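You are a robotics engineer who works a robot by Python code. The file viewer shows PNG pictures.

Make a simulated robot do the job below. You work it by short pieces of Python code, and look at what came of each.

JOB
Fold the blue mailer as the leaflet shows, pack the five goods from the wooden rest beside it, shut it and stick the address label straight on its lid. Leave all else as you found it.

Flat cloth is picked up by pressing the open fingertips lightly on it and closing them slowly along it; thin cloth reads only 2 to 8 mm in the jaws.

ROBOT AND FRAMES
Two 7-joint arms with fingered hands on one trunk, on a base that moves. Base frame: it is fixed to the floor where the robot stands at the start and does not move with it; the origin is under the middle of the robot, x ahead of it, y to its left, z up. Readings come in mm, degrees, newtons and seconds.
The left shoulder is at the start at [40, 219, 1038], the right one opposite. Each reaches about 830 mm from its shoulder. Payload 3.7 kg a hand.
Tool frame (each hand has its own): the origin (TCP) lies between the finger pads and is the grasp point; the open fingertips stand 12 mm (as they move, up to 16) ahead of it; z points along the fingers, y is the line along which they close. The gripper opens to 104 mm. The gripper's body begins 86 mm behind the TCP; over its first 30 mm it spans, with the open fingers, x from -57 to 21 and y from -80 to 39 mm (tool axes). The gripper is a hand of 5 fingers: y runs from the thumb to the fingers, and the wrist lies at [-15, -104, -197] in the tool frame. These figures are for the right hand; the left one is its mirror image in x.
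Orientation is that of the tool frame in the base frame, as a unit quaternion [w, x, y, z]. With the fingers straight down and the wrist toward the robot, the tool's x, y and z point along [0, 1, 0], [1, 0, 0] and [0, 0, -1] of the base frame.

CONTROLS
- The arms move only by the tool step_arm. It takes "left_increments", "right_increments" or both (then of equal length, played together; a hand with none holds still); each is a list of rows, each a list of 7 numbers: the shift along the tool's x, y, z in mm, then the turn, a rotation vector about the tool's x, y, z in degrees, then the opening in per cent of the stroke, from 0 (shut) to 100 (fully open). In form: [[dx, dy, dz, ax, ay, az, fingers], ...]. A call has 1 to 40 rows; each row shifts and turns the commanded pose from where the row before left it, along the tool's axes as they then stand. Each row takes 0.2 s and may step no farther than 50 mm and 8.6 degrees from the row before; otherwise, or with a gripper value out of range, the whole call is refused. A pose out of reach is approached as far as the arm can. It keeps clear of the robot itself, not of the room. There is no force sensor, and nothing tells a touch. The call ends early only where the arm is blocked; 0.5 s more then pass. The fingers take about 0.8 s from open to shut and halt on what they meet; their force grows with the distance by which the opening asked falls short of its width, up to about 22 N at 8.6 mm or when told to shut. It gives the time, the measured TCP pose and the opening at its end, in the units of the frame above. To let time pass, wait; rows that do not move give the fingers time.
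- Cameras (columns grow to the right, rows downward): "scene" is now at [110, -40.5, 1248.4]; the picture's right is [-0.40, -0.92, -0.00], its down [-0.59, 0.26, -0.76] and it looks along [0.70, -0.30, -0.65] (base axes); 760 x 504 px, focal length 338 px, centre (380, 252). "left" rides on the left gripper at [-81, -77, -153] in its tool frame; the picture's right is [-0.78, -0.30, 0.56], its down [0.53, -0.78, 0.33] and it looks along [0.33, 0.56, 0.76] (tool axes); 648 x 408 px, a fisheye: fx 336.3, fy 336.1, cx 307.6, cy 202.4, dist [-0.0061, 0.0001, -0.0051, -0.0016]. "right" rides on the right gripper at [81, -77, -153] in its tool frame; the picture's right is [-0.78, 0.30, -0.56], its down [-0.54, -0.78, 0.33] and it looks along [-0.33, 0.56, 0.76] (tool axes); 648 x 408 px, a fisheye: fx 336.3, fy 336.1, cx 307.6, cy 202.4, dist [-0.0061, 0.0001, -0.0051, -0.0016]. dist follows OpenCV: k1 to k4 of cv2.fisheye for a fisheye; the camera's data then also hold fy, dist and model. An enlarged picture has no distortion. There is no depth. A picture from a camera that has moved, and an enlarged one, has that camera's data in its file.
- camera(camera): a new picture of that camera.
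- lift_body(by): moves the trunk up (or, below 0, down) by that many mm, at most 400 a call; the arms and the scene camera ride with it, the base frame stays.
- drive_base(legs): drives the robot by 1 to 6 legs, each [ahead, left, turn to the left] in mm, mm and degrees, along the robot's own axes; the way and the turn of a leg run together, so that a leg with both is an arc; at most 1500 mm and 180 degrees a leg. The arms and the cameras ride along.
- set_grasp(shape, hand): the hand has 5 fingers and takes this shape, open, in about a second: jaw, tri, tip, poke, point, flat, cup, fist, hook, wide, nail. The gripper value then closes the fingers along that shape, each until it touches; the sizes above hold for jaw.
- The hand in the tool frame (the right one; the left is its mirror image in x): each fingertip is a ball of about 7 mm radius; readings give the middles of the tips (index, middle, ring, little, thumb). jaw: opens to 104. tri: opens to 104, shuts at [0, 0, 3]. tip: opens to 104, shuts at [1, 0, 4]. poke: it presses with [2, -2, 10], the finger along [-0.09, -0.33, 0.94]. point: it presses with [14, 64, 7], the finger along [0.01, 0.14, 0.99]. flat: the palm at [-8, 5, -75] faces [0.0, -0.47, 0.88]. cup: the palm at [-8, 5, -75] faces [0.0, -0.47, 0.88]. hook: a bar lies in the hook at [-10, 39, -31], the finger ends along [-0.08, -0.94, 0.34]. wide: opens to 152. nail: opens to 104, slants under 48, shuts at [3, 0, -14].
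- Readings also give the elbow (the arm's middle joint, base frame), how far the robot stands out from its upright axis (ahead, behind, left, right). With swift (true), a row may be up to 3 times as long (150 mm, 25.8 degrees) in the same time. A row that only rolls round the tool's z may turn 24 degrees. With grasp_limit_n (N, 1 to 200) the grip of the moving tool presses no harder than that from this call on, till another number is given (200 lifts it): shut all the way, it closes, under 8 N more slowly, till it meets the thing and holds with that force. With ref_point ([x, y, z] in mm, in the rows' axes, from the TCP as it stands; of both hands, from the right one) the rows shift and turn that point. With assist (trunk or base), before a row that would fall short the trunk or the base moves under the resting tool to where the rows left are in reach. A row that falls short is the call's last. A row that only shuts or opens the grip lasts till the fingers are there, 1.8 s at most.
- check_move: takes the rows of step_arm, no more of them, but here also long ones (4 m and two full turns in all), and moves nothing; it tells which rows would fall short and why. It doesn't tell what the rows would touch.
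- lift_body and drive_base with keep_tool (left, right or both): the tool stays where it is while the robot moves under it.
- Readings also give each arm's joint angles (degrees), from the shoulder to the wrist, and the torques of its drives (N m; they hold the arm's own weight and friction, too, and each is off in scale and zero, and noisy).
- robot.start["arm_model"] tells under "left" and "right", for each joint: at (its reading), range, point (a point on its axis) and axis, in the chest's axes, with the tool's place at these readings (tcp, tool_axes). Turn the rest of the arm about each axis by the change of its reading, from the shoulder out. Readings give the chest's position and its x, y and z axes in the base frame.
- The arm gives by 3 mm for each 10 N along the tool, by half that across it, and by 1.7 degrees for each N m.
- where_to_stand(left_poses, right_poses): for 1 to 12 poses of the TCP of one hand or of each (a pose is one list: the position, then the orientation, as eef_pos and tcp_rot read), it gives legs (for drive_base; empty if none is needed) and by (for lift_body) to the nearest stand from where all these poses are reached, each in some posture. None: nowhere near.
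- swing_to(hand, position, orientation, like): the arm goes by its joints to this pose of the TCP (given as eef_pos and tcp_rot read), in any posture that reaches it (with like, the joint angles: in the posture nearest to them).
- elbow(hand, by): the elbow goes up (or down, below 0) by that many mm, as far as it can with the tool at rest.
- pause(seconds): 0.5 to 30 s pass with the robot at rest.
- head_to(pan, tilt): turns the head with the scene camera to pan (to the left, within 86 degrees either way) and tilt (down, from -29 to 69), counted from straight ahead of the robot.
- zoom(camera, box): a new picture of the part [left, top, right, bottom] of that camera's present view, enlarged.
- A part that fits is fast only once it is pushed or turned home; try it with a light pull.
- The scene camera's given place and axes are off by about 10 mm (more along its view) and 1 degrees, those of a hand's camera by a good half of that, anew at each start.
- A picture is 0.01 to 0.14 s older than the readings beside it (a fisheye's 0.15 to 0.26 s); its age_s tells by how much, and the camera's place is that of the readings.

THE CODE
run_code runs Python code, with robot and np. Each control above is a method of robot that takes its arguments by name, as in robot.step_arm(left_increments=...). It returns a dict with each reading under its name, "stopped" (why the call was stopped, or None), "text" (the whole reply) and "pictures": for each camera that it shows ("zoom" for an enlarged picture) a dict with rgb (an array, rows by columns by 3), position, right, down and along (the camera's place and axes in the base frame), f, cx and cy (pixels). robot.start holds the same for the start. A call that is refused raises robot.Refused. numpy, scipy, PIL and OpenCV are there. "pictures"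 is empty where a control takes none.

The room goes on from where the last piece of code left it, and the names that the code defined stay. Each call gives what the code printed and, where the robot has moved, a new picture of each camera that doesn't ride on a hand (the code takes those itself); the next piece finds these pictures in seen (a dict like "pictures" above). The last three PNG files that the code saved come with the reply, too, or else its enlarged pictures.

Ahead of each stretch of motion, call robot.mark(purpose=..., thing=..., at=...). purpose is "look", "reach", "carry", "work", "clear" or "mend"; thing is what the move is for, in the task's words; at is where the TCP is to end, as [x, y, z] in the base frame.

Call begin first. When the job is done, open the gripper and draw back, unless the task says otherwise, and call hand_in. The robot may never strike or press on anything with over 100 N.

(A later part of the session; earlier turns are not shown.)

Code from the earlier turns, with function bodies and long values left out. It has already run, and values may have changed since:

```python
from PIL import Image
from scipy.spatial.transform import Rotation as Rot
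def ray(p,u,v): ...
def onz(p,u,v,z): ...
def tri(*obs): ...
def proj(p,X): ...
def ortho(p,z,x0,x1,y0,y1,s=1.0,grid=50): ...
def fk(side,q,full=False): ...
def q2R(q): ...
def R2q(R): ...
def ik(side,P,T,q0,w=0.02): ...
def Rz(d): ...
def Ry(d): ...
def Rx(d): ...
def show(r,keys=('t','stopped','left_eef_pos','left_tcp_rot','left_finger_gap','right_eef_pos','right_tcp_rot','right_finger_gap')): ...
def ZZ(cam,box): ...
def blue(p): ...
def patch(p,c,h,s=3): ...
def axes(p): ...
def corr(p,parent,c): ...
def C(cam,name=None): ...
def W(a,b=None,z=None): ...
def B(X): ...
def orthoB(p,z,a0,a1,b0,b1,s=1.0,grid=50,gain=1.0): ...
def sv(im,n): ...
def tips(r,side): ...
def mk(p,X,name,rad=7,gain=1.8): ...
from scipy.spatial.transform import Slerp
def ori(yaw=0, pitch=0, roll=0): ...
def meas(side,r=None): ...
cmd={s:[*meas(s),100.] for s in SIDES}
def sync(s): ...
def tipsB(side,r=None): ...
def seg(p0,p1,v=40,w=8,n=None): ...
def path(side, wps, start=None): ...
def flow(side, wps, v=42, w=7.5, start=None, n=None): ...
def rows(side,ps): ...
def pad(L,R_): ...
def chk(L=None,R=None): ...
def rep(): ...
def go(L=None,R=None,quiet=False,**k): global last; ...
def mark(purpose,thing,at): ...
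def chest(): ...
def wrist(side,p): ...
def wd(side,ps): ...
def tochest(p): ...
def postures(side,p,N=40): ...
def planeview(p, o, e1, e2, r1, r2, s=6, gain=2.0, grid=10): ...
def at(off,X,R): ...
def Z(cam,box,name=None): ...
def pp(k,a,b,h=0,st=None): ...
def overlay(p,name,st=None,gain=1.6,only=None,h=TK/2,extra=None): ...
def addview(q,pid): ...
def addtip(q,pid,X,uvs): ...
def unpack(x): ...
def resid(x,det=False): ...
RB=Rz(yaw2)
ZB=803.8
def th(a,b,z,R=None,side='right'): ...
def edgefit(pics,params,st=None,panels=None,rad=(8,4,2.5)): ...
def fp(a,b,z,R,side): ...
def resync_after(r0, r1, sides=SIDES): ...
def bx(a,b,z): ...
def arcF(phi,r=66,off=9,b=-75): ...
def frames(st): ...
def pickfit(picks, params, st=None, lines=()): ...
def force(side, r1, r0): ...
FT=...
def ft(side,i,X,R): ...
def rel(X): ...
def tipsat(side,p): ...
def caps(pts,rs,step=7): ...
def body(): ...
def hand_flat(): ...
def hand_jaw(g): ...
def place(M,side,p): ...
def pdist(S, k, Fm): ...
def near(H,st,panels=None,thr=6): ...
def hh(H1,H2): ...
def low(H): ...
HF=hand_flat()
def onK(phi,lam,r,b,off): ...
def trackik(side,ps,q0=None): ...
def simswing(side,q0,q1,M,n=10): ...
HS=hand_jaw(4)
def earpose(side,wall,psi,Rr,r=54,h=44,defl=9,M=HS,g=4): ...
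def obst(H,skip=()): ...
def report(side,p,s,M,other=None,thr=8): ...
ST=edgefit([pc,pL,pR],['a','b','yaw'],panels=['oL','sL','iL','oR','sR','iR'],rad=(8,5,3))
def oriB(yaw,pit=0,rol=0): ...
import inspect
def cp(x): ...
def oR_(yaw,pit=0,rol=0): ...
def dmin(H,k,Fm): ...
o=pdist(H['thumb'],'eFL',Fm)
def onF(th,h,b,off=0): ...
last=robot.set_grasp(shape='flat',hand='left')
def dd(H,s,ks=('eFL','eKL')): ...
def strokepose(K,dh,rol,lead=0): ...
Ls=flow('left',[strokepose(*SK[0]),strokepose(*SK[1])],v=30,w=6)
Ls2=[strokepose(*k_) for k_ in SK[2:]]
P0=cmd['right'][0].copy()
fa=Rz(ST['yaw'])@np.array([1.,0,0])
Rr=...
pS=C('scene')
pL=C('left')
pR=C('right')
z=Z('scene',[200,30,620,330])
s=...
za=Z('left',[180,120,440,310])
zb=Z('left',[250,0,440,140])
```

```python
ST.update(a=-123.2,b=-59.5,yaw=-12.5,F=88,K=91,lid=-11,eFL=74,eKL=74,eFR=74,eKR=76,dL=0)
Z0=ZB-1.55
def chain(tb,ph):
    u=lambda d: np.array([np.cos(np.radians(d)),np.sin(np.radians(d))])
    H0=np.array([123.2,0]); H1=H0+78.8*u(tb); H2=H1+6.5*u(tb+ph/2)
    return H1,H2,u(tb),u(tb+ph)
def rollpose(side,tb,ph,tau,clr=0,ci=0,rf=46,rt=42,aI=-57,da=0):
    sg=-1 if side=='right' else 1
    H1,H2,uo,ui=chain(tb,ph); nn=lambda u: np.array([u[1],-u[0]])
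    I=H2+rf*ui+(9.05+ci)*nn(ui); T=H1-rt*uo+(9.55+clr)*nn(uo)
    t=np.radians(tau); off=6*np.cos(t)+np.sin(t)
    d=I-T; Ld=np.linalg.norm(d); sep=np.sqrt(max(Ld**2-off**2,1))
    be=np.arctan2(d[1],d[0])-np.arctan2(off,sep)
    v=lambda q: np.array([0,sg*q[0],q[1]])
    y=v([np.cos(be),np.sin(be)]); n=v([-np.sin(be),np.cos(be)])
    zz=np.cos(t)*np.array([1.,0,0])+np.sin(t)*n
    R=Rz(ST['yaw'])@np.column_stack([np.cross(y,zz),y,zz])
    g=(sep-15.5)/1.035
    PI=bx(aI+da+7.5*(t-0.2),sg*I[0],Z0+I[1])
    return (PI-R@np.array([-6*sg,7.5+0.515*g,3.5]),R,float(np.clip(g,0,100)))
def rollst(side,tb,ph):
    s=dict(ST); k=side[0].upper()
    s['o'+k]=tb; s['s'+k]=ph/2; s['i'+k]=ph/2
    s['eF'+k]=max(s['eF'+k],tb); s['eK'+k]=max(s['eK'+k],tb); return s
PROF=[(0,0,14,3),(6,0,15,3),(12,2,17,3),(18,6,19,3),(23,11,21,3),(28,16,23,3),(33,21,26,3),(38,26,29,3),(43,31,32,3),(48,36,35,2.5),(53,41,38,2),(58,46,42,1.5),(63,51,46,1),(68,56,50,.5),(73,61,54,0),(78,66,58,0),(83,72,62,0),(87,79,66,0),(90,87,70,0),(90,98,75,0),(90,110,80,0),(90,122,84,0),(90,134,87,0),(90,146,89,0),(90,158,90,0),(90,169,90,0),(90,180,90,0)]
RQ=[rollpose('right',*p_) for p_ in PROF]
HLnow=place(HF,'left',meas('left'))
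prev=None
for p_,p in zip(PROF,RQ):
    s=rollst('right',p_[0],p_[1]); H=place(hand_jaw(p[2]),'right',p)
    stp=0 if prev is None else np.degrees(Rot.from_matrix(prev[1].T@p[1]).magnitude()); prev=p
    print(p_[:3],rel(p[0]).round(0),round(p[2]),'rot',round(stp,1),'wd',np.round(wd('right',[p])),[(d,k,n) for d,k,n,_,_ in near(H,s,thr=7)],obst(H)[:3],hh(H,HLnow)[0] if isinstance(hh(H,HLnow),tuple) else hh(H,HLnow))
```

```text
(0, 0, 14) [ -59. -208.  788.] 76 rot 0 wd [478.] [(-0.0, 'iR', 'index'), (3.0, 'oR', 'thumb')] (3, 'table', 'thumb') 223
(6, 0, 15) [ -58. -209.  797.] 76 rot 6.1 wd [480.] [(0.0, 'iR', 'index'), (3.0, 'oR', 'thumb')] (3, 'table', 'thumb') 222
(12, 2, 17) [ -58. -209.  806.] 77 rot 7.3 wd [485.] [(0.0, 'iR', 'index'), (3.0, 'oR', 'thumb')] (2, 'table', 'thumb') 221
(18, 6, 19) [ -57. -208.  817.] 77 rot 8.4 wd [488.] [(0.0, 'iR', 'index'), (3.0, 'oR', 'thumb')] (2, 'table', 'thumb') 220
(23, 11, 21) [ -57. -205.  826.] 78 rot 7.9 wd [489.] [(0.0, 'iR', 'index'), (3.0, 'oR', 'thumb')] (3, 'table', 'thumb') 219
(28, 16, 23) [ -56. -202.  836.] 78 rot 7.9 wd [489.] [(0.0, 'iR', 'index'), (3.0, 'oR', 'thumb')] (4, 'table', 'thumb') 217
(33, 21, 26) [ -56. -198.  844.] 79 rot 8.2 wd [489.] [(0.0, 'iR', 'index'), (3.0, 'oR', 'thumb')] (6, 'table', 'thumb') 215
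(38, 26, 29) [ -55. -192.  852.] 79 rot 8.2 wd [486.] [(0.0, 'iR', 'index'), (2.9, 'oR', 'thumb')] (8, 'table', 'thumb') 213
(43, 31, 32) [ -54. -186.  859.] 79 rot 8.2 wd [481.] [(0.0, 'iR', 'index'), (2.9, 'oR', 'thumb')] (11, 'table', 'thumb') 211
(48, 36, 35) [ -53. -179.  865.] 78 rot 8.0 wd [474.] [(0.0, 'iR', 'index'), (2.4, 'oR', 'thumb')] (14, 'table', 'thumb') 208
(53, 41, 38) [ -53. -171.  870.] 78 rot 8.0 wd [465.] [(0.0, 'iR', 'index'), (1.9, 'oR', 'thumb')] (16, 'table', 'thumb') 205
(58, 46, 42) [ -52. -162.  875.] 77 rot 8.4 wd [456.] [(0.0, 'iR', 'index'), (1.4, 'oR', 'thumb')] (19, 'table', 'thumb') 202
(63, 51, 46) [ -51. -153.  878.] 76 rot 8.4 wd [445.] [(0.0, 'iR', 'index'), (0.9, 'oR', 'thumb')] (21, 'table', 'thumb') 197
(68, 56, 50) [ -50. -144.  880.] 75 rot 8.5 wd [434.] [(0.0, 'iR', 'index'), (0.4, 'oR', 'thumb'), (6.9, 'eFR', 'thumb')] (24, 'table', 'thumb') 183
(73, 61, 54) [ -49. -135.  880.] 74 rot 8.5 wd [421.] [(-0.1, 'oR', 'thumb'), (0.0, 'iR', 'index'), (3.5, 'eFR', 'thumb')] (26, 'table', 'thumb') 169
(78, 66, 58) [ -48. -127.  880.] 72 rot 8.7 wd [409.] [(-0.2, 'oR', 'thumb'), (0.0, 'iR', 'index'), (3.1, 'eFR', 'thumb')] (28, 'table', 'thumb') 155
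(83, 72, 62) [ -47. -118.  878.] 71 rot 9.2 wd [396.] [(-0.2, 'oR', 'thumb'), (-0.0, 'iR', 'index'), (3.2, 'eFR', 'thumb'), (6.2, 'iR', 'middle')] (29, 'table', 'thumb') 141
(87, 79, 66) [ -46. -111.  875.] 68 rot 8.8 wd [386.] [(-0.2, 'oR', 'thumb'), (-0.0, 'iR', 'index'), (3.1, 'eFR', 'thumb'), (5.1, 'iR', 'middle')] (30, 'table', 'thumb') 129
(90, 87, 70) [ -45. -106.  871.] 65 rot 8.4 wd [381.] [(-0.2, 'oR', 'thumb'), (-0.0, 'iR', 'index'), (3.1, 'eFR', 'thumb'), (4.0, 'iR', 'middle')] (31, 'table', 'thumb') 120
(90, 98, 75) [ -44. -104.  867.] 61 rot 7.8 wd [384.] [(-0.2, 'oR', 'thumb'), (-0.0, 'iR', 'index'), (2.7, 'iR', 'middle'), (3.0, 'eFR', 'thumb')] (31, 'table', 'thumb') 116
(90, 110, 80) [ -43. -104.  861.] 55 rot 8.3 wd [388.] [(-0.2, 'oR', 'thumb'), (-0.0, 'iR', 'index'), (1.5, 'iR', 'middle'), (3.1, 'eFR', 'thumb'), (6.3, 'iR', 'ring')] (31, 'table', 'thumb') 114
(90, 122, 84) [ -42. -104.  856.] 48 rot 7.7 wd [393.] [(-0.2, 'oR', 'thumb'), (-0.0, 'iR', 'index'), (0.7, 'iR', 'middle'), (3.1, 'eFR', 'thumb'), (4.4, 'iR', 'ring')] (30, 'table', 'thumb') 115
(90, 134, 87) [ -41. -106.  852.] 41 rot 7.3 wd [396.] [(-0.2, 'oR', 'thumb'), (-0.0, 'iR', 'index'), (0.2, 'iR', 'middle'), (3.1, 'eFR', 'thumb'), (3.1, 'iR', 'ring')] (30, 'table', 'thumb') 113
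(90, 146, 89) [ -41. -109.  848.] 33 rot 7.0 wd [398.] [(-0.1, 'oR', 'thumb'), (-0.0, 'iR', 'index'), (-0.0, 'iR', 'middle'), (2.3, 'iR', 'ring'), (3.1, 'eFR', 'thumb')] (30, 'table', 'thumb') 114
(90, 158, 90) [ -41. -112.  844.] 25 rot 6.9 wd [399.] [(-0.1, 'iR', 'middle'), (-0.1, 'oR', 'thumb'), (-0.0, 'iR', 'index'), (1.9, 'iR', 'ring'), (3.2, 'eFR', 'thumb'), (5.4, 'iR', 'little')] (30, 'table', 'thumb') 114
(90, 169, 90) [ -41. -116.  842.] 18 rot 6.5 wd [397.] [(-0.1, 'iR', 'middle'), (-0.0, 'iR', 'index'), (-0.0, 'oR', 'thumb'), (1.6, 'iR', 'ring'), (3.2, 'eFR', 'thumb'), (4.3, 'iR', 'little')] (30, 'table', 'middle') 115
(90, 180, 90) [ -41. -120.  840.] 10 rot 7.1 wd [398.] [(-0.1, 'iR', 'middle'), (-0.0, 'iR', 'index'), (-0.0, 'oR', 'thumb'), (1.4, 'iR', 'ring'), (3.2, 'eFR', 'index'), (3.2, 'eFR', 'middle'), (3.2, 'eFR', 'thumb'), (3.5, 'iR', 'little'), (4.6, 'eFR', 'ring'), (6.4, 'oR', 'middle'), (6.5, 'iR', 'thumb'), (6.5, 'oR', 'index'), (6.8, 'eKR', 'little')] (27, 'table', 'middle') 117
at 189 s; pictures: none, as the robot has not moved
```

```python
def skewed(side,p,sk):
    sg=-1 if side=='right' else 1
    P,R,g=p; ti=np.array([-6*sg,7.5+0.515*g,3.5]); PI=P+R@ti
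    y=R[:,1]; fa=Rz(ST['yaw'])@np.array([1.,0,0]); ax=np.cross(-y,fa)
    R2=Rot.from_rotvec(ax/np.linalg.norm(ax)*sk/(15.5+1.035*g)).as_matrix()@R
    return (PI-R2@ti,R2,g)
def mkroll(side,prof,aI=-60,sk0=-8):
    return [skewed(side,rollpose(side,*p_,aI=aI),sk0*np.clip(1-p_[0]/65,0,1)) for p_ in prof]
RQ=mkroll('right',PROF)
fa=Rz(ST['yaw'])@np.array([1.,0,0])
P0=cmd['right'][0].copy(); R0=cmd['right'][1]
Q0=RQ[0]
Rw=[(P0+[0,0,40],R0,50),(bx(-128,-110,ZB+100),Rot.from_matrix(R0).as_matrix() if False else Slerp([0,1],Rot.from_matrix([R0,Q0[1]]))(0.3).as_matrix(),60),
    (bx(-135,-190,ZB+20),Slerp([0,1],Rot.from_matrix([R0,Q0[1]]))(0.72).as_matrix(),72),(Q0[0]-fa*45+[0,0,-14],Q0[1],Q0[2]),(Q0[0]+[0,0,-9],Q0[1],Q0[2])]
st0=(P0,R0,45)
Ra=flow('right',Rw,v=40,w=8.2,start=st0)
print(len(Ra))
for p in Ra:
    H=place(hand_jaw(p[2]),'right',p); print(rel(p[0]).round(0),np.round(wd('right',[p])),[(d,k,n) for d,k,n,_,_ in near(H,ST,thr=10)],obst(H))
qs=trackik('right',Ra+RQ)
print(qs if qs is None else '')
```

```text
18
[-78. -47. 894.] [305.] [] (83, 'table', 'middle')
[-83. -52. 898.] [281.] [] (89, 'table', 'middle')
[-95. -65. 901.] [250.] [] (93, 'table', 'middle')
[-110.  -82.  903.] [220.] [] (98, 'table', 'ring')
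[-123.  -99.  904.] [198.] [] (103, 'table', 'ring')
[-129. -113.  904.] [191.] [] (107, 'table', 'ring')
[-132. -126.  899.] [196.] [] (106, 'table', 'ring')
[-134. -140.  889.] [211.] [] (100, 'table', 'ring')
[-135. -153.  875.] [236.] [] (93, 'table', 'ring')
[-136. -166.  859.] [266.] [] (87, 'table', 'ring')
[-136. -178.  843.] [299.] [] (82, 'table', 'middle')
[-136. -187.  829.] [331.] [] (79, 'table', 'middle')
[-134. -194.  816.] [361.] [] (78, 'table', 'middle')
[-131. -198.  802.] [394.] [] (77, 'table', 'middle')
[-126. -201.  787.] [426.] [] (76, 'table', 'middle')
[-119. -205.  777.] [452.] [] (67, 'table', 'thumb')
[-108. -208.  774.] [470.] [] (55, 'table', 'thumb')
[ -66. -208.  779.] [476.] [(9.0, 'iR', 'index')] (14, 'table', 'thumb')
at 189 s; pictures: none, as the robot has not moved
```

```python
sl=Slerp([0,1],Rot.from_matrix([R0,Q0[1]])); S_=lambda f: sl(f).as_matrix()
Rw=[(P0+[0,0,38],R0,50),(bx(-72,-125,ZB+108),S_(0.28),58),(bx(-84,-195,ZB+85),S_(0.6),68),(bx(-115,-212,ZB+35),S_(0.85),75),(Q0[0]-fa*42+[0,0,-12],Q0[1],Q0[2]),(Q0[0]+[0,0,-9],Q0[1],Q0[2])]
Ra=flow('right',Rw,v=42,w=8.3,start=st0)
print(len(Ra))
for p in Ra:
    H=place(hand_jaw(p[2]),'right',p); print(rel(p[0]).round(0),np.round(wd('right',[p])),[(d,k,n) for d,k,n,_,_ in near(H,ST,thr=14)],obst(H))
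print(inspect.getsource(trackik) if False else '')
sub=[st0]+Ra+RQ[::2]
try: print(chk(None,sub))
except Exception as e: print(e)
```

```text
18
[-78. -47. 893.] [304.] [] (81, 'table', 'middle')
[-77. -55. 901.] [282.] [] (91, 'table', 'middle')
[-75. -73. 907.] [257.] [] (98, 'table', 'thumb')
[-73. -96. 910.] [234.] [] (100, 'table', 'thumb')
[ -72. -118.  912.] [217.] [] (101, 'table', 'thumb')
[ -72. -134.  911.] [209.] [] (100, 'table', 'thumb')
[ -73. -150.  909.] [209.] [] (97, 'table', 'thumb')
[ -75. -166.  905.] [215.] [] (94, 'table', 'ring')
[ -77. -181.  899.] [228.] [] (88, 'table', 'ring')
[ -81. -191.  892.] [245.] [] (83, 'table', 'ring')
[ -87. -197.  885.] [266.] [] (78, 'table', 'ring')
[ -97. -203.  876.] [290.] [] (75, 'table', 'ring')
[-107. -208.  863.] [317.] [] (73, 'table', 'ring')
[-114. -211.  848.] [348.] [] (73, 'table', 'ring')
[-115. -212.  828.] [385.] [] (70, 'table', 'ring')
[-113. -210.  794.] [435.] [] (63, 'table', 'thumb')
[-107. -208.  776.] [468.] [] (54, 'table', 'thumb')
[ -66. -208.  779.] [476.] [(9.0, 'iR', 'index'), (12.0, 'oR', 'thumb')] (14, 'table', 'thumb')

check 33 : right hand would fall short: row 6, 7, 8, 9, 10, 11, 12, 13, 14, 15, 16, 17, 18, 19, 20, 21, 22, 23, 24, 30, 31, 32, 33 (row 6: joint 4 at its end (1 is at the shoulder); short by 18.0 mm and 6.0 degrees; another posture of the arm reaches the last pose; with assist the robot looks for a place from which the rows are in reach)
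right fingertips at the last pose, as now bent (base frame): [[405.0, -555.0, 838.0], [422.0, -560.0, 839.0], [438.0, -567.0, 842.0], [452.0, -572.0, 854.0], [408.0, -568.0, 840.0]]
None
at 189 s; pictures: scene
```

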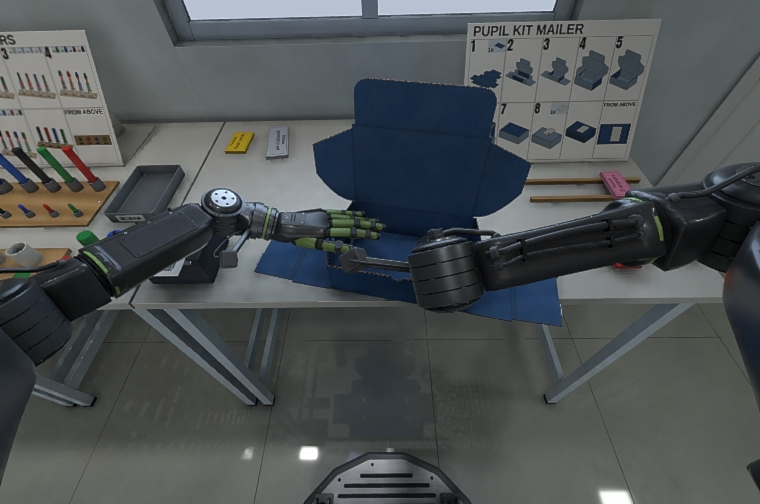

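```python
WO=np.array([15,104,197.])
print('wrist',P0-R0@WO, Q0[0]-Q0[1]@WO)
Rw=[(P0+[0,0,38],R0,50),(bx(-45,-100,ZB+112),S_(0.25),58),(bx(-25,-170,ZB+100),S_(0.5),65),(bx(-50,-205,ZB+80),S_(0.72),72),(bx(-100,-212,ZB+55),S_(0.9),75),(Q0[0]-fa*44+[0,0,-6],Q0[1],Q0[2]),(Q0[0]+[0,0,-9],Q0[1],Q0[2])]
Ra=flow('right',Rw,v=44,w=8.3,start=st0)
print(len(Ra))
for p in Ra:
    H=place(hand_jaw(p[2]),'right',p); print(rel(p[0]).round(0),np.round(wd('right',[p])),[(d,k,n) for d,k,n,_,_ in near(H,ST,thr=14)],obst(H))
sub=[st0]+Ra+RQ[::2]
chk(None,sub)
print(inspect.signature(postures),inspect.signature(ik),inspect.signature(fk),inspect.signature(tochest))
```

```text
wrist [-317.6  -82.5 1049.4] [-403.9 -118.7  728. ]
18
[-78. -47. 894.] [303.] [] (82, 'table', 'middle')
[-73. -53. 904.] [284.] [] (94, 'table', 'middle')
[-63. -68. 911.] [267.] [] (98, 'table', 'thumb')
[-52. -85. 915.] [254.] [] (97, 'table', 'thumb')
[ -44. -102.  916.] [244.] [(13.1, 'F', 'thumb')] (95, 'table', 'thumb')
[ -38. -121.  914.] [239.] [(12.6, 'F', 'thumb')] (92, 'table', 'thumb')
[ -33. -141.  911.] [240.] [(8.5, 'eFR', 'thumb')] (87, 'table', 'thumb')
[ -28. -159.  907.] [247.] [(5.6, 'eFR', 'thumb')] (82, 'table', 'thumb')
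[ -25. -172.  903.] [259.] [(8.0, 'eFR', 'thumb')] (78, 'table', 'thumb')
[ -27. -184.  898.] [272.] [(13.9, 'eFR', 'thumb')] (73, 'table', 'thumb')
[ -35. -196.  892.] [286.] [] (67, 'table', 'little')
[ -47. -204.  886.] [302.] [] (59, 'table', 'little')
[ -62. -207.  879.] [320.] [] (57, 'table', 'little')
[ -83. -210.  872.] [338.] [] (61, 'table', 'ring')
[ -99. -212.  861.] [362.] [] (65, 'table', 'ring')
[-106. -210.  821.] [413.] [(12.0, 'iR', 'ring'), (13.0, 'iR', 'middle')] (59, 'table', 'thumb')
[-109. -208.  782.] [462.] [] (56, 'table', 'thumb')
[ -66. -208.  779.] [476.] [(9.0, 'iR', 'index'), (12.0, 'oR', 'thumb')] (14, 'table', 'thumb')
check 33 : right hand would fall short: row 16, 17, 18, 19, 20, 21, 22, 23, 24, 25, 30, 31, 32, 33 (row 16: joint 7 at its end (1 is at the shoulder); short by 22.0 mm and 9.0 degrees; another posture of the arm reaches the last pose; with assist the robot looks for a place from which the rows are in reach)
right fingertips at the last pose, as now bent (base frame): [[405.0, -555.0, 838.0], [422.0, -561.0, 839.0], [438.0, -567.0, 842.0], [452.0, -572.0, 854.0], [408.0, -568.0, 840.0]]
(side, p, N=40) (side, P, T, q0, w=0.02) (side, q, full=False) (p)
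at 189 s; pictures: scene
```

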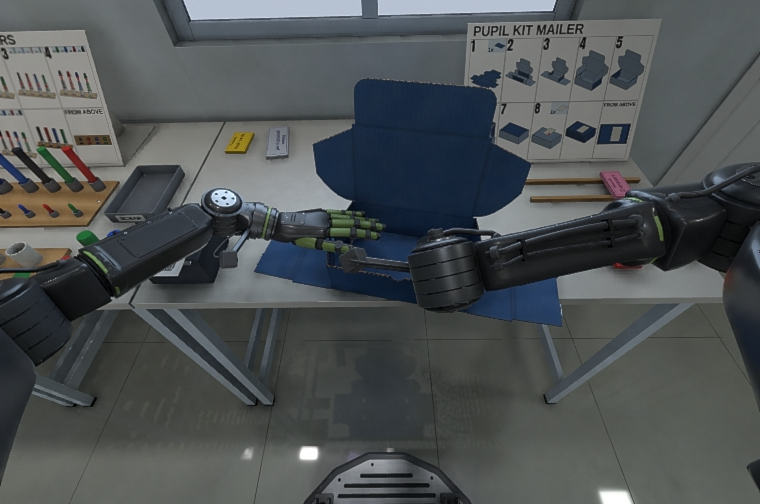

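```python
def armsol(side,p,psis,dchest=(0,0,0)):
    """analytic-ish solutions by swivel angle; returns list of (psi,q,elbow)"""
    A=robot.start['arm_model'][side]
    at_=np.array(A['at']); pt_=np.array(A['point']); ax_=np.array(A['axis']); ax_=ax_/np.linalg.norm(ax_,axis=1)[:,None]
    P,T=tochest((p[0]-np.array(dchest),p[1],p[2]))[:2]
    T0=np.array(A['tool_axes']).T; Wr=pt_[5]; S=pt_[1]
    Wt=P+T@(T0.T@(Wr-np.array(A['tcp'])))
    rot=lambda i,d: Rot.from_rotvec(ax_[i]*np.radians(d)).as_matrix()
    from scipy.optimize import brentq
    f=lambda q4: np.linalg.norm(pt_[3]+rot(3,q4-at_[3])@(Wr-pt_[3])-S)-np.linalg.norm(Wt-S)
    try: q4=brentq(f,5,165)
    except: return []
    W4=pt_[3]+rot(3,q4-at_[3])@(Wr-pt_[3])
    def fr(u,e):
        u=u/np.linalg.norm(u); v=e-u*(e@u); v/=np.linalg.norm(v); return np.column_stack([u,v,np.cross(u,v)])
    F0=fr(W4-S,pt_[3]-S)
    def dec(M,i):  # M=R(ax_i,a)R(ax_i+1,b)R(ax_i+2,c)
        w1,w2,w3=ax_[i:i+3]; v=M@w3; out=[]
        # (R2(b) w3).w1 = v.w1
        c0=(w2@w3)*(w2@w1); c1=w1@w3-c0; c2=w1@np.cross(w2,w3); r_=np.hypot(c1,c2); k=(v@w1-c0)/r_
        if abs(k)>1: return out
        for sgn in (1,-1):
            b=np.arctan2(c2,c1)+sgn*np.arccos(k); R2=Rot.from_rotvec(w2*b).as_matrix(); u=R2@w3
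            up=u-w1*(u@w1); vp=v-w1*(v@w1); a=np.arctan2(w1@np.cross(up,vp),up@vp)
            M3=(Rot.from_rotvec(w1*a).as_matrix()@R2).T@M; c=Rot.from_matrix(M3).as_rotvec()@w3
            q=np.degrees([a,b,c])+at_[i:i+3]; out.append((q+180)%360-180)
        return out
    u=(Wt-S)/np.linalg.norm(Wt-S); Fd=fr(u,np.array([0,0,-1.])); res_=[]
    sg=1 if side=='right' else -1
    for psi in psis:
        M=Rot.from_rotvec(u*np.radians(-psi*sg)).as_matrix()@Fd@F0.T
        for qa in dec(M,0):
            Mw=(M@rot(3,q4-at_[3])).T@T@T0.T
            for qb in dec(Mw,4):
                res_.append((psi,np.r_[qa,q4,qb],S+M@(pt_[3]-S)))
    return res_
def okq(side,q,m=2):
    rg=np.array(robot.start['arm_model'][side]['range']); return np.all(q>rg[:,0]+m) and np.all(q<rg[:,1]-m)
o=[x for x in armsol('right',meas('right'),range(-180,180,10)) if okq('right',x[1])]
for x in o[::2]: print(x[0],x[1].round(0),x[2].round(0))
print(last['right_joint angles'])
```

```text
Traceback (most recent call last):
  File "code126", line 39, in <module>
    o=[x for x in armsol('right',meas('right'),range(-180,180,10)) if okq('right',x[1])]
                  ~~~~~~^^^^^^^^^^^^^^^^^^^^^^^^^^^^^^^^^^^^^^^^^^
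  File "code126", line 5, in armsol
    P,T=tochest((p[0]-np.array(dchest),p[1],p[2]))[:2]
                                            ~^^^
IndexError: tuple index out of range
at 189 s; pictures: none, as the robot has not moved
```

```python
def measp(side): 
    m=meas(side); return (m[0],m[1],0)
o=[x for x in armsol('right',measp('right'),range(-180,180,10)) if okq('right',x[1])]
for x in o[::2]: print(x[0],x[1].round(0),x[2].round(0))
print(last['right_joint angles'])
def table(side,ps,psis=range(-30,151,15),dchest=(0,0,0)):
    for i,p in enumerate(ps):
        o=[x for x in armsol(side,p,psis,dchest) if x[1][1]<95 and x[1][1]>-60]
        for sgn in (-1,1):
            print(i,'-' if sgn<0 else '+',' | '.join(('%d: %d %d %d'%(x[0],*x[1][4:])) for x in o if np.sign(x[1][5])==sgn and okq(side,x[1])))
table('right',RQ[::3]+[RQ[-1]])
```

```text
-10 [   8.  -15.  -26.  127.  148.  104. -162.] [  98. -129. -299.]
0 [  12.   -7.  -30.  127.  155.  108. -153.] [ 121. -169. -302.]
10 [  16.    0.  -35.  127.  162.  112. -144.] [ 145. -207. -299.]
60 [  51.   27.  -70.  127. -159.  111.  -95.] [ 269. -345. -177.]
70 [  60.   29.  -80.  127. -153.  107.  -86.] [ 290. -355. -137.]
80 [  70.   30.  -90.  127. -147.  102.  -78.] [ 307. -359.  -95.]
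90 [  80.   29. -100.  127. -142.   97.  -70.] [ 320. -356.  -51.]
100 [  90.   27. -109.  127. -137.   91.  -63.] [ 330. -346.   -8.]
110 [  98.   24. -118.  127. -134.   84.  -57.] [ 335. -329.   35.]
120 [ 106.   19. -126.  127. -131.   77.  -50.] [ 335. -306.   74.]
130 [ 113.   14. -133.  127. -129.   70.  -44.] [ 331. -278.  110.]
140 [ 119.    7. -139.  127. -127.   63.  -38.] [ 323. -245.  141.]
150 [ 124.    1. -145.  127. -127.   56.  -32.] [ 310. -209.  166.]
[80.8, 28.8, -100.5, 126.6, 38.7, -96.7, 110.7]
0 - -30: -126 -63 -141 | -15: -114 -73 -147 | 0: -103 -83 -150 | 15: -92 -94 -152 | 30: -81 -104 -151
0 + -30: 53 63 38 | -15: 65 73 32 | 0: 76 83 29 | 15: 87 94 27 | 30: 98 104 28
1 - -30: -148 -65 -141 | -15: -134 -72 -149 | 0: -122 -80 -156 | 15: -111 -89 -161 | 30: -100 -99 -164 | 45: -90 -110 -165
1 + -30: 31 65 38 | -15: 45 72 30 | 0: 57 80 23 | 15: 68 89 18 | 30: 79 99 15 | 45: 89 110 14
2 - 0: -150 -72 -154 | 15: -137 -78 -162 | 30: -125 -86 -169
2 + -30: 0 67 47 | -15: 15 68 35 | 0: 29 72 25 | 15: 42 78 17 | 30: 54 86 10 | 45: 64 95 4 | 60: 75 105 1
3 - -15: 158 -69 -128 | 30: -156 -70 -162 | 90: -110 -101 168 | 105: -100 -111 165
3 + -15: -21 69 51 | 0: -6 66 40 | 15: 8 67 28 | 30: 23 70 17 | 45: 36 75 7 | 60: 48 82 0 | 75: 59 91 -6 | 90: 69 101 -11 | 105: 79 111 -14
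4 - -15: 126 -77 -112 | 0: 138 -68 -120 | 15: 152 -62 -130 | 60: -158 -60 -169 | 105: -119 -83 163 | 120: -109 -93 159 | 135: -100 -104 156
4 + -15: -53 77 67 | 0: -41 68 59 | 15: -27 62 49 | 30: -11 58 37 | 45: 5 57 23 | 60: 21 60 10 | 75: 36 65 0 | 90: 49 73 -9 | 105: 60 83 -16 | 120: 70 93 -20 | 135: 79 104 -23
5 - -15: 99 -86 -97 | 0: 108 -74 -100 | 15: 119 -63 -105 | 30: 132 -53 -113 | 45: 149 -45 -126 | 120: -118 -64 162 | 135: -107 -75 157
5 + -15: -80 86 82 | 0: -71 74 79 | 15: -60 63 74 | 30: -47 53 66 | 45: -31 45 53 | 60: -10 41 37 | 75: 12 41 18 | 90: 32 46 2 | 105: 49 54 -9 | 120: 61 64 -17 | 135: 72 75 -22
6 - -30: 66 -109 -87 | -15: 75 -97 -82 | 0: 82 -85 -80 | 15: 90 -72 -79 | 30: 99 -59 -80 | 45: 109 -47 -84 | 60: 123 -35 -93 | 75: 146 -26 -110 | 105: -144 -27 -169
6 + -30: -113 109 92 | -15: -104 97 97 | 0: -97 85 99 | 15: -89 72 100 | 30: -80 59 99 | 45: -70 47 95 | 60: -56 35 86 | 75: -33 26 69 | 90: 0 22 39 | 105: 35 27 10 | 120: 57 36 -5
7 - -15: 56 -112 -71 | 0: 66 -101 -65 | 15: 75 -89 -61 | 30: 83 -77 -59 | 45: 91 -64 -58 | 60: 100 -52 -60 | 75: 112 -40 -65 | 90: 129 -29 -76 | 105: 159 -21 -100 | 120: -160 -21 -134
7 + -15: -123 112 108 | 0: -113 101 114 | 15: -104 89 118 | 30: -96 77 120 | 45: -88 64 121 | 60: -79 52 119 | 75: -67 40 115 | 90: -50 29 103 | 105: -20 21 79 | 120: 19 21 45
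8 - 15: 60 -103 -50 | 30: 69 -92 -45 | 45: 77 -80 -41 | 60: 85 -68 -40 | 75: 93 -55 -39 | 90: 103 -43 -42 | 105: 117 -31 -49 | 120: 141 -22 -66
8 + 15: -119 103 129 | 30: -110 92 134 | 45: -102 80 138 | 60: -94 68 139 | 75: -86 55 140 | 90: -76 43 137 | 105: -62 31 130 | 120: -38 22 113
9 - 15: 48 -112 -48 | 30: 58 -102 -40 | 45: 67 -91 -34 | 60: 75 -79 -30 | 75: 83 -66 -28 | 90: 91 -54 -27 | 105: 100 -42 -29 | 120: 114 -30 -35
9 + 15: -131 112 132 | 30: -121 102 139 | 45: -112 91 145 | 60: -104 79 149 | 75: -96 66 151 | 90: -88 54 152 | 105: -79 41 150 | 120: -65 30 144
at 189 s; pictures: none, as the robot has not moved
```

```python
def qfor(side,p,psi,sgn):
    o=[x for x in armsol(side,p,[psi]) if -60<x[1][1]<95 and np.sign(x[1][5])==sgn]
    return o[0][1] if o else None
def fkB(side,q):
    P,T=fk(side,q)[:2]
    Cp=np.array(last['chest position']); Ca=np.array(last['chest axes']).T
    return B(Cp+Ca@P), RB.T@Ca@T
print(fkB('right',np.array(last['right_joint angles']))[0],meas('right')[0])
def swingrep(side,q0,q1,g,other,st=None,n=12,verbose=True):
    st=st or ST; out=[]
    for f in np.linspace(0,1,n+1):
        P,R=fkB(side,q0+(q1-q0)*f); H=place(hand_jaw(g),side,(P,R,g))
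        nr=near(H,st,thr=200); h_=hh(H,other); h_=h_[0] if isinstance(h_,tuple) else h_
        out.append((min(nr[0][0] if nr else 200,obst(H)[0],h_)))
        if verbose: print(round(f,2),P.round(0),nr[0][:3] if nr else '',obst(H),h_)
    return min(out)
pA=(P0+[0,0,45],R0,50)
pE=(Q0[0]-fa*60+[0,0,-9],Q0[1],Q0[2])
q0=qfor('right',pA,90,-1); q1=qfor('right',pE,10,1); print(q0.round(0),q1.round(0))
swingrep('right',q0,q1,50,HLnow)
```

```text
[-212.5  -84.7  862.7] [-212.2  -86.1  862.2]
[ 84.  30. -96. 128.  45. -99. 108.] [ -9.  19. -55.  89.  89. 105.  30.]
0.0 [-209.  -88.  899.] (24.1, 'F', 'thumb') (88, 'table', 'middle') 87
0.08 [-247.  -20.  865.] (-9.2, 'F', 'middle') (45, 'table', 'ring') 57
0.17 [-285.   45.  856.] (17.3, 'F', 'little') (48, 'table', 'ring') 65
0.25 [-313.   99.  871.] (44.3, 'F', 'palm') (65, 'table', 'little') 80
0.33 [-324.  138.  902.] (61.1, 'F', 'palm') (84, 'table', 'little') 61
0.42 [-313.  156.  937.] (63.2, 'F', 'palm') (100, 'table', 'little') 44
0.5 [-284.  151.  965.] (50.5, 'F', 'palm') (103, 'table', 'palm') 31
0.58 [-244.  122.  976.] (25.5, 'F', 'palm') (92, 'table', 'palm') 42
0.67 [-207.   70.  965.] (-8.5, 'F', 'palm') (66, 'table', 'palm') 11
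0.75 [-183.    1.  931.] (-13.5, 'F', 'palm') (31, 'table', 'palm') 21
0.83 [-186.  -79.  882.] (-10.9, 'F', 'index') (-4, 'table', 'little') 84
0.92 [-222. -161.  827.] (-9.7, 'oR', 'middle') (-6, 'table', 'ring') 157
1.0 [-291. -235.  779.] (39.8, 'iR', 'index') (74, 'table', 'thumb') 262
at 189 s; pictures: none, as the robot has not moved
```

```python
import time
rg_=np.random.default_rng(0); cand=[]
t0=time.time()
def fastclr(side,q0,q1,n=10):
    Fm=frames(ST); m=1e9; Ps=[]
    for f in np.linspace(0,1,n+1):
        P,R=fkB(side,q0+(q1-q0)*f); Ps.append(P); H=place(HS,side,(P,R,0))
        S=np.vstack([v[::2] for v in H.values()])
        m=min(m,min(np.min(pdist(S,k,Fm)[0]) for k in ('F','eFR','oR','iR','K','lid','dR')),obst(H)[0])
    return m,np.array(Ps)
while time.time()-t0<25:
    a_,s_,z_=rg_.uniform(-90,0),rg_.uniform(150,330),rg_.uniform(90,150); yw,pi_,ro_=rg_.uniform(10,75),rg_.uniform(10,70),rg_.uniform(-10,40)
    pA=(bx(a_,-s_,ZB+z_),oriB(yw,pi_,ro_),50)
    if np.min(wd('right',[pA]))<270: continue
    q0=qfor('right',pA,75,-1)
    if q0 is None or not okq('right',q0): continue
    e_=(rg_.uniform(-170,-100),rg_.uniform(210,300),rg_.uniform(0,110)); ps_=rg_.uniform(5,45)
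    pE=(bx(e_[0],-e_[1],ZB+e_[2]),Q0[1],75)
    if np.min(wd('right',[pE]))<270: continue
    q1=qfor('right',pE,ps_,1)
    if q1 is None or not okq('right',q1): continue
    m,Ps=fastclr('right',q0,q1)
    Ln=np.linalg.norm(pA[0]-P0)+np.linalg.norm(np.diff(Ps,axis=0),axis=1).sum()+np.linalg.norm(pE[0]-Q0[0])
    cand.append((m,Ln,np.round([a_,s_,z_,yw,pi_,ro_]),np.round(list(e_)+[ps_]),q0.round(0),q1.round(0)))
print(len(cand))
for c in sorted([c for c in cand if c[0]>35],key=lambda c:c[1])[:8]: print(c)
print()
for c in sorted(cand,key=lambda c:-c[0])[:5]: print(c)
```

```text
250
(np.float64(36.21276877168139), np.float64(477.71550939157515), array([-57., 153., 115.,  55.,  37.,  -0.]), array([-105.,  227.,   96.,   13.]), array([-13.,  64.,  -6., 132.,  67., -20.,  -9.]), array([-14.,  24., -46., 118.,  86.,  96.,   9.]))
(np.float64(40.01129029560948), np.float64(532.9482332254654), array([-68., 325.,  95.,  19.,  44.,  29.]), array([-110.,  288.,   84.,   19.]), array([-52.,  37.,  31., 129., 108.,  -9., -33.]), array([-26.,  27., -32., 119.,  86.,  87.,  18.]))
(np.float64(53.63234293194418), np.float64(541.6807098320996), array([ -2., 219., 141.,  48.,  40.,  19.]), array([-105.,  278.,  102.,   32.]), array([-16.,  65.,   7., 118., 115., -23., -33.]), array([-16.,  36., -45., 122.,  92., 100.,  13.]))
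(np.float64(35.50069637230473), np.float64(548.4667228346175), array([-41., 290., 124.,  27.,  25.,  23.]), array([-112.,  260.,   71.,   23.]), array([-42.,  59.,  36., 128.,  80., -33.,  10.]), array([-15.,  31., -47., 115.,  89., 100.,  16.]))
(np.float64(63.11388121969355), np.float64(550.4439982696733), array([-83., 267., 115.,  28.,  17.,  37.]), array([-121.,  294.,  103.,   15.]), array([-43.,  57.,  36., 127.,  98., -40.,   4.]), array([-31.,  26., -29., 125.,  84.,  85.,  16.]))
(np.float64(43.18535687296972), np.float64(558.376056064393), array([-56., 156., 123.,  45.,  38.,  31.]), array([-169.,  293.,  107.,   11.]), array([-17.,  62.,  -2., 129.,  78., -16.,  10.]), array([-28.,  38., -46., 127.,  84., 103.,  16.]))
(np.float64(53.35791401899218), np.float64(559.1802157321508), array([-26., 216., 120.,  62.,  26.,  -3.]), array([-102.,  289.,   96.,   24.]), array([ -8.,  69.,   3., 122.,  98., -38., -36.]), array([-24.,  30., -34., 122.,  89.,  89.,  15.]))
(np.float64(45.73648017117049), np.float64(561.0316264038846), array([-28., 255., 134.,  44.,  38.,   4.]), array([-154.,  273.,   77.,   13.]), array([-36.,  60.,  26., 127.,  94., -23., -28.]), array([-22.,  34., -49., 119.,  86., 104.,  18.]))

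(np.float64(68.15063686409893), np.float64(646.357519273043), array([-30., 208., 145.,  20.,  20.,  32.]), array([-139.,  260.,   84.,   24.]), array([-19.,  68.,  11., 134.,  53., -37.,  55.]), array([-12.,  36., -58., 120.,  90., 110.,  14.]))
(np.float64(63.11388121969355), np.float64(550.4439982696733), array([-83., 267., 115.,  28.,  17.,  37.]), array([-121.,  294.,  103.,   15.]), array([-43.,  57.,  36., 127.,  98., -40.,   4.]), array([-31.,  26., -29., 125.,  84.,  85.,  16.]))
(np.float64(62.84317404440361), np.float64(589.0512153281582), array([-43., 260., 143.,  43.,  33.,   3.]), array([-149.,  260.,   87.,   23.]), array([-40.,  61.,  33., 132.,  84., -28., -15.]), array([-11.,  38., -61., 121.,  90., 113.,  14.]))
(np.float64(61.53038852134924), np.float64(645.6895989078156), array([-23., 289., 137.,  16.,  30.,  33.]), array([-118.,  296.,   93.,   31.]), array([-43.,  57.,  32., 131.,  54., -24.,  44.]), array([-22.,  36., -41., 122.,  91.,  97.,  17.]))
(np.float64(59.02377698252306), np.float64(757.5768874122712), array([ -1., 276., 144.,  10.,  12.,  19.]), array([-149.,  283.,   72.,   21.]), array([-15.,  72.,  16., 130.,  55., -53.,  51.]), array([-20.,  37., -50., 119.,  88., 106.,  20.]))
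at 189 s; pictures: none, as the robot has not moved
```

```python
mark('work','front wall of the mailer',P0+fa*3.5)
P1=P0+fa*3.5
r=go(None,[(P1,R0,0),(P1,R0,0)],quiet=True)
pL1=Z('left',[180,0,440,310])
mark('clear','front wall of the mailer',P1+[0,0,40])
r=go(None,[(P1+[0,0,4]-fa*3,R0,45),(P1+[0,0,6]-fa*3,R0,45)])
pL2=Z('left',[180,0,440,310])
s=dict(ST)
overlay(pL1,'o1.png',s,gain=2.2,only=['eFL','eKL','F','eFR','eKR']); overlay(pL2,'o2.png',s,gain=2.2,only=['eFL','eKL','F','eFR','eKR'])
```

```text
t 191.1 | ["right joints allow a turn about the tool's z of: [70.0, -80.0]"]
left P [-116.7   65.3  811.9] err [ 0.3 -2.   2.6] rot [-0.3 -0.6  0.2] gap 96.1 q [ 58.  39. -76.  71. 138. -54. -84.]
right P [-210.6  -87.5  861.9] err [-1.8  0.9  1.6] rot [ 0.1 -0.2 -0.1] gap 32.3 q [  81.   29. -100.  127.   39.  -97.  111.]
at 191 s; pictures: scene, o1.png, o2.png
```

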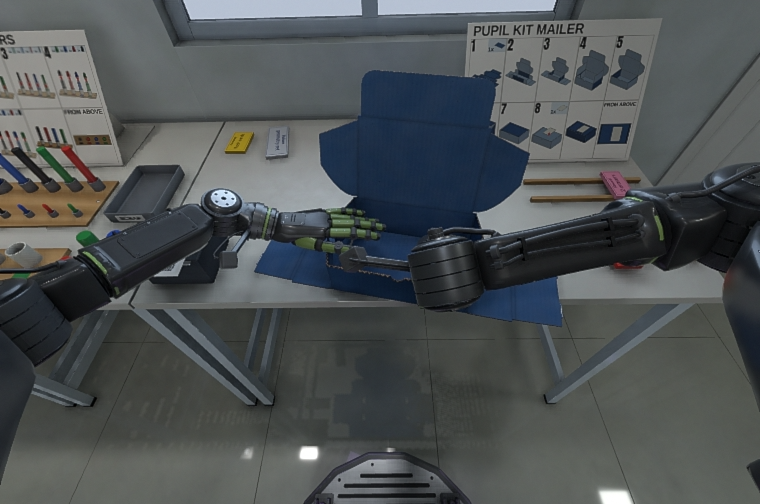

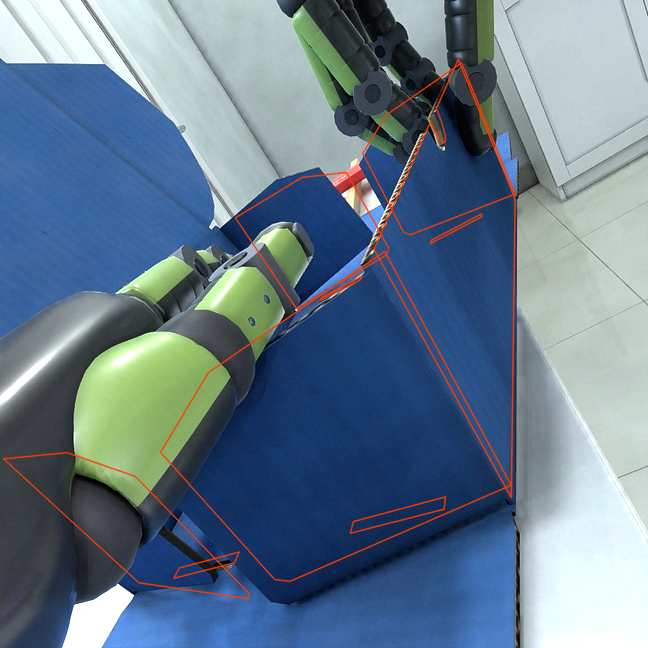

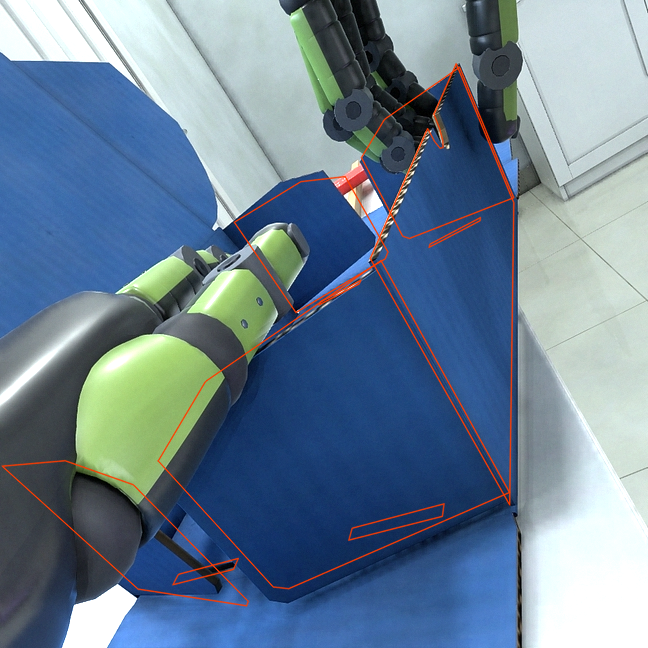

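```python
pS=C('scene'); pL=C('left'); pR=C('right'); z=Z('scene',[200,30,620,330])
s=dict(ST); s.update(K=76,lid=-5)
for rad in ((10,6,3),(5,3,2)):
    s=edgefit([pS,pL,pR,z],['a','b','yaw','K','lid','eKR','eKL'],st=s,rad=rad)
z2=Z('scene',[270,170,420,280]); z3=Z('right',[0,0,320,160])
overlay(z2,'o1.png',s,gain=2); overlay(z3,'o2.png',s,gain=2); overlay(z,'o3.png',s)
print([(rel(t)).round(1) for t in tipsB('left')]); print(last['left_fingertips'])
```

```text
{'a': -123.1, 'b': -59.3, 'yaw': -12.5, 'K': 81.6, 'lid': -9.4, 'eKR': 82.0, 'eKL': 71.7} [155, 95, 49, 170] res 0.58
{'a': -123.1, 'b': -59.3, 'yaw': -12.5, 'K': 81.6, 'lid': -9.4, 'eKR': 81.8, 'eKL': 71.7} [136, 83, 36, 160] res 0.51
[array([ -4.2,  52. , 880.1]), array([ 20.5,  48.2, 877.9]), array([ 36.8,  63.1, 870.6]), array([ 51.5,  93.9, 873.7]), array([-45.1,  87.4, 883.9])]
[[-11.2, 96.2, -24.7], [11.5, 105.7, -19.5], [32.0, 94.7, -19.4], [54.5, 74.9, -36.0], [-40.4, 56.6, -47.3]]
at 191 s; pictures: o1.png, o2.png, o3.png
```

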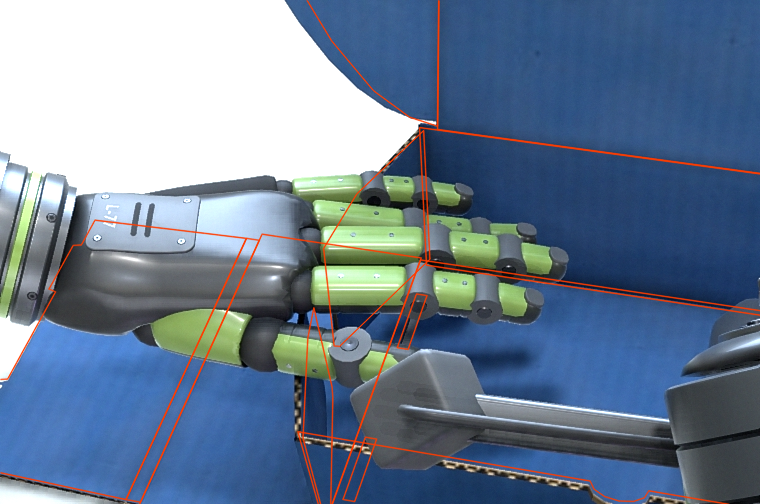

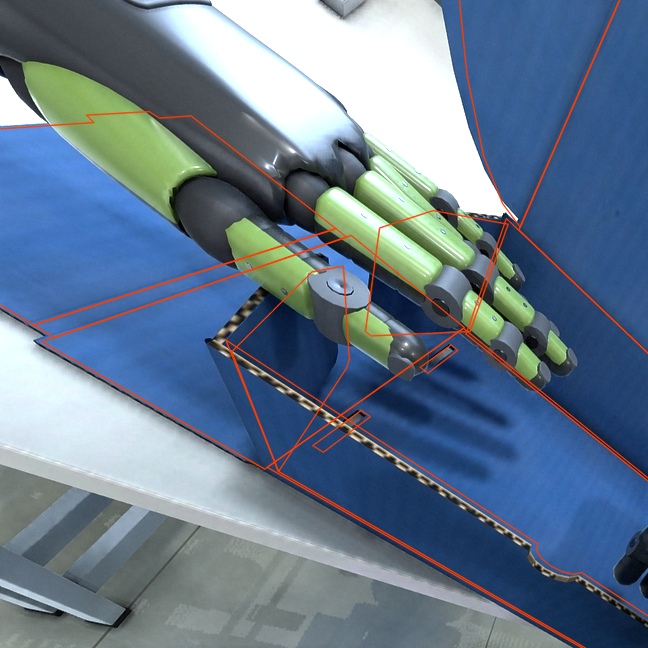

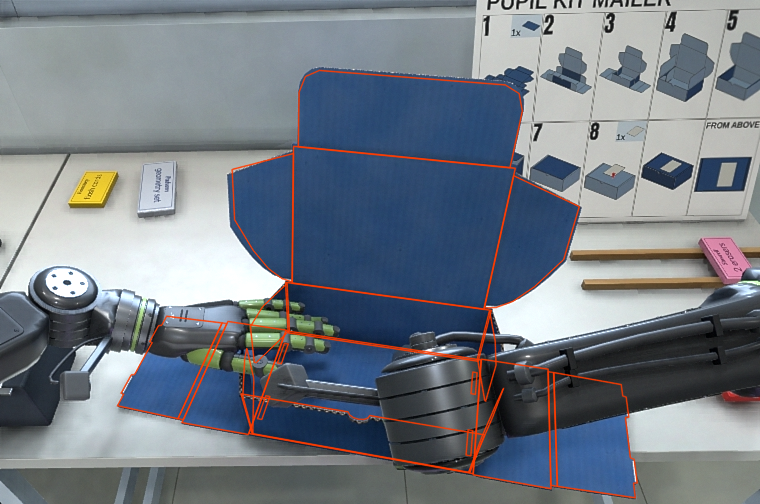

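```python
ST.update(a=-123.1,b=-59.4,K=82,lid=-9.4,eKR=79,eKL=72)
fb=Rz(ST['yaw'])@np.array([0,1.,0])
def rotabout(p,X,ax,deg):
    M=Rot.from_rotvec(np.array(ax)*np.radians(deg)).as_matrix(); return (X+M@(p[0]-X),M@p[1],p[2])
Xt=bx(-43,131,ZB+76); pc=tuple(cmd['left'])
Lt=[rotabout(pc,Xt,fb,d) for d in (2,4,5.5)]
Lt[-1]=(Lt[-1][0]+[0,0,-1.5],Lt[-1][1],100)
for p in [pc]+Lt:
    H=place(HF,'left',p); s=dict(ST); s.update(K=90); print(dd(H,s),obst(H))
pA=(bx(-45,-185,ZB+122),oriB(55,35,5),55)
Rr=flow('right',[(cmd['right'][0]+[0,0,36],R0,45),(bx(-60,-100,ZB+116),oriB(22,10,1),50),pA],v=42,w=8.2)
for p in Rr:
    H=place(hand_jaw(p[2]),'right',p); print(rel(p[0]).round(0),np.round(wd('right',[p])),[(d,k,n) for d,k,n,_,_ in near(H,ST,thr=14)])
chk(Lt,Rr)
```

```text
thumb -5/50 palm 11/17 index 6/33 middle 13/20 ring 19/8 little 32/-4 (27, 'disp', 'wrist')
thumb -5/50 palm 11/16 index 6/32 middle 12/19 ring 18/6 little 31/-7 (28, 'disp', 'wrist')
thumb -5/50 palm 10/15 index 5/32 middle 11/18 ring 17/4 little 30/-9 (28, 'disp', 'wrist')
thumb -6/49 palm 9/13 index 4/30 middle 9/16 ring 15/2 little 29/-10 (27, 'disp', 'wrist')
[-77. -47. 898.] [302.] []
[-73. -59. 910.] [281.] []
[-65. -83. 917.] [261.] []
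[ -59. -104.  920.] [247.] []
[ -55. -121.  922.] [240.] []
[ -52. -138.  924.] [244.] []
[ -49. -154.  925.] [258.] []
[ -47. -170.  926.] [278.] []
[ -45. -185.  926.] [305.] []
check 9 : every row is in reach
left fingertips at the last pose, as now bent (base frame): [[509.0, -414.0, 874.0], [530.0, -427.0, 869.0], [550.0, -418.0, 860.0], [576.0, -395.0, 861.0], [483.0, -368.0, 882.0]]
right fingertips at the last pose, as now bent (base frame): [[406.0, -603.0, 942.0], [415.0, -616.0, 941.0], [422.0, -632.0, 942.0], [428.0, -648.0, 953.0], [365.0, -634.0, 907.0]]
at 191 s; pictures: scene
```

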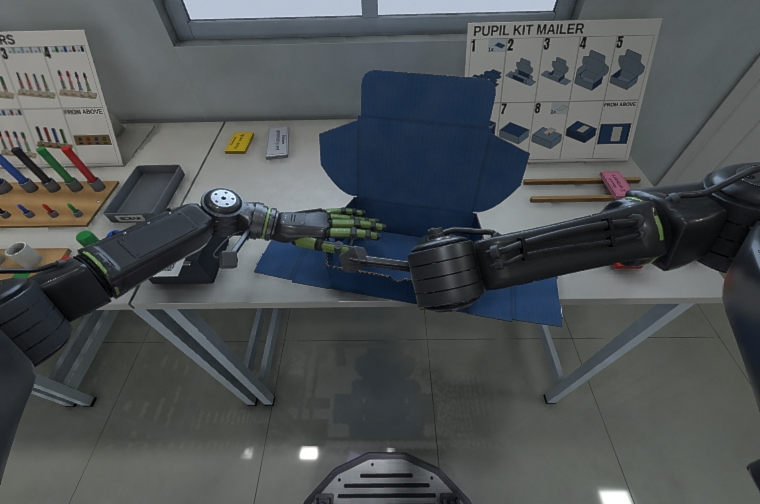

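```python
mark('work','back wall of the mailer',Lt[-1][0])
r=go(Lt+[Lt[-1]])
def fitK(s,params=('a','b','yaw','K','lid')):
    global pS,pL,pR,z
    pS=C('scene'); pL=C('left'); pR=C('right'); z=Z('scene',[200,30,620,330])
    for rad in ((10,6,3),(5,3,2)):
        s=edgefit([pS,pL,pR,z],list(params),st=s,rad=rad)
    return s
s=dict(ST); s.update(K=86); s=fitK(s)
pL2=Z('left',[180,0,440,310]); overlay(pL2,'o1.png',s,gain=2.2,only=['eFL','eKL','F','eFR','eKR']); overlay(z,'o2.png',s)
print(last['left_fingertips'])
```

```text
t 192.7 | ["left joints allow a turn about the tool's z of: [70.0, -40.0]"]
left P [-122.9   67.4  808.5] err [ 0.7 -1.4  2.5] rot [-0.4  0.3 -0.2] gap 96.1 q [ 59.  37. -77.  68. 138. -58. -79.]
right P [-210.6  -87.3  862.1] err [-1.8  1.1  1.8] rot [ 0.1 -0.2 -0.1] gap 46.0 q [  81.   29. -100.  127.   39.  -97.  111.]
{'a': -122.9, 'b': -59.2, 'yaw': -12.4, 'K': 83.0, 'lid': -9.7} [151, 57, 37, 149] res 0.89
{'a': -123.0, 'b': -59.6, 'yaw': -12.5, 'K': 81.7, 'lid': -9.6} [130, 55, 27, 136] res 0.64
[[-11.2, 96.2, -24.7], [11.5, 105.7, -19.5], [32.0, 94.7, -19.4], [54.5, 74.9, -36.0], [-40.4, 56.6, -47.3]]
at 193 s; pictures: scene, o1.png, o2.png
```

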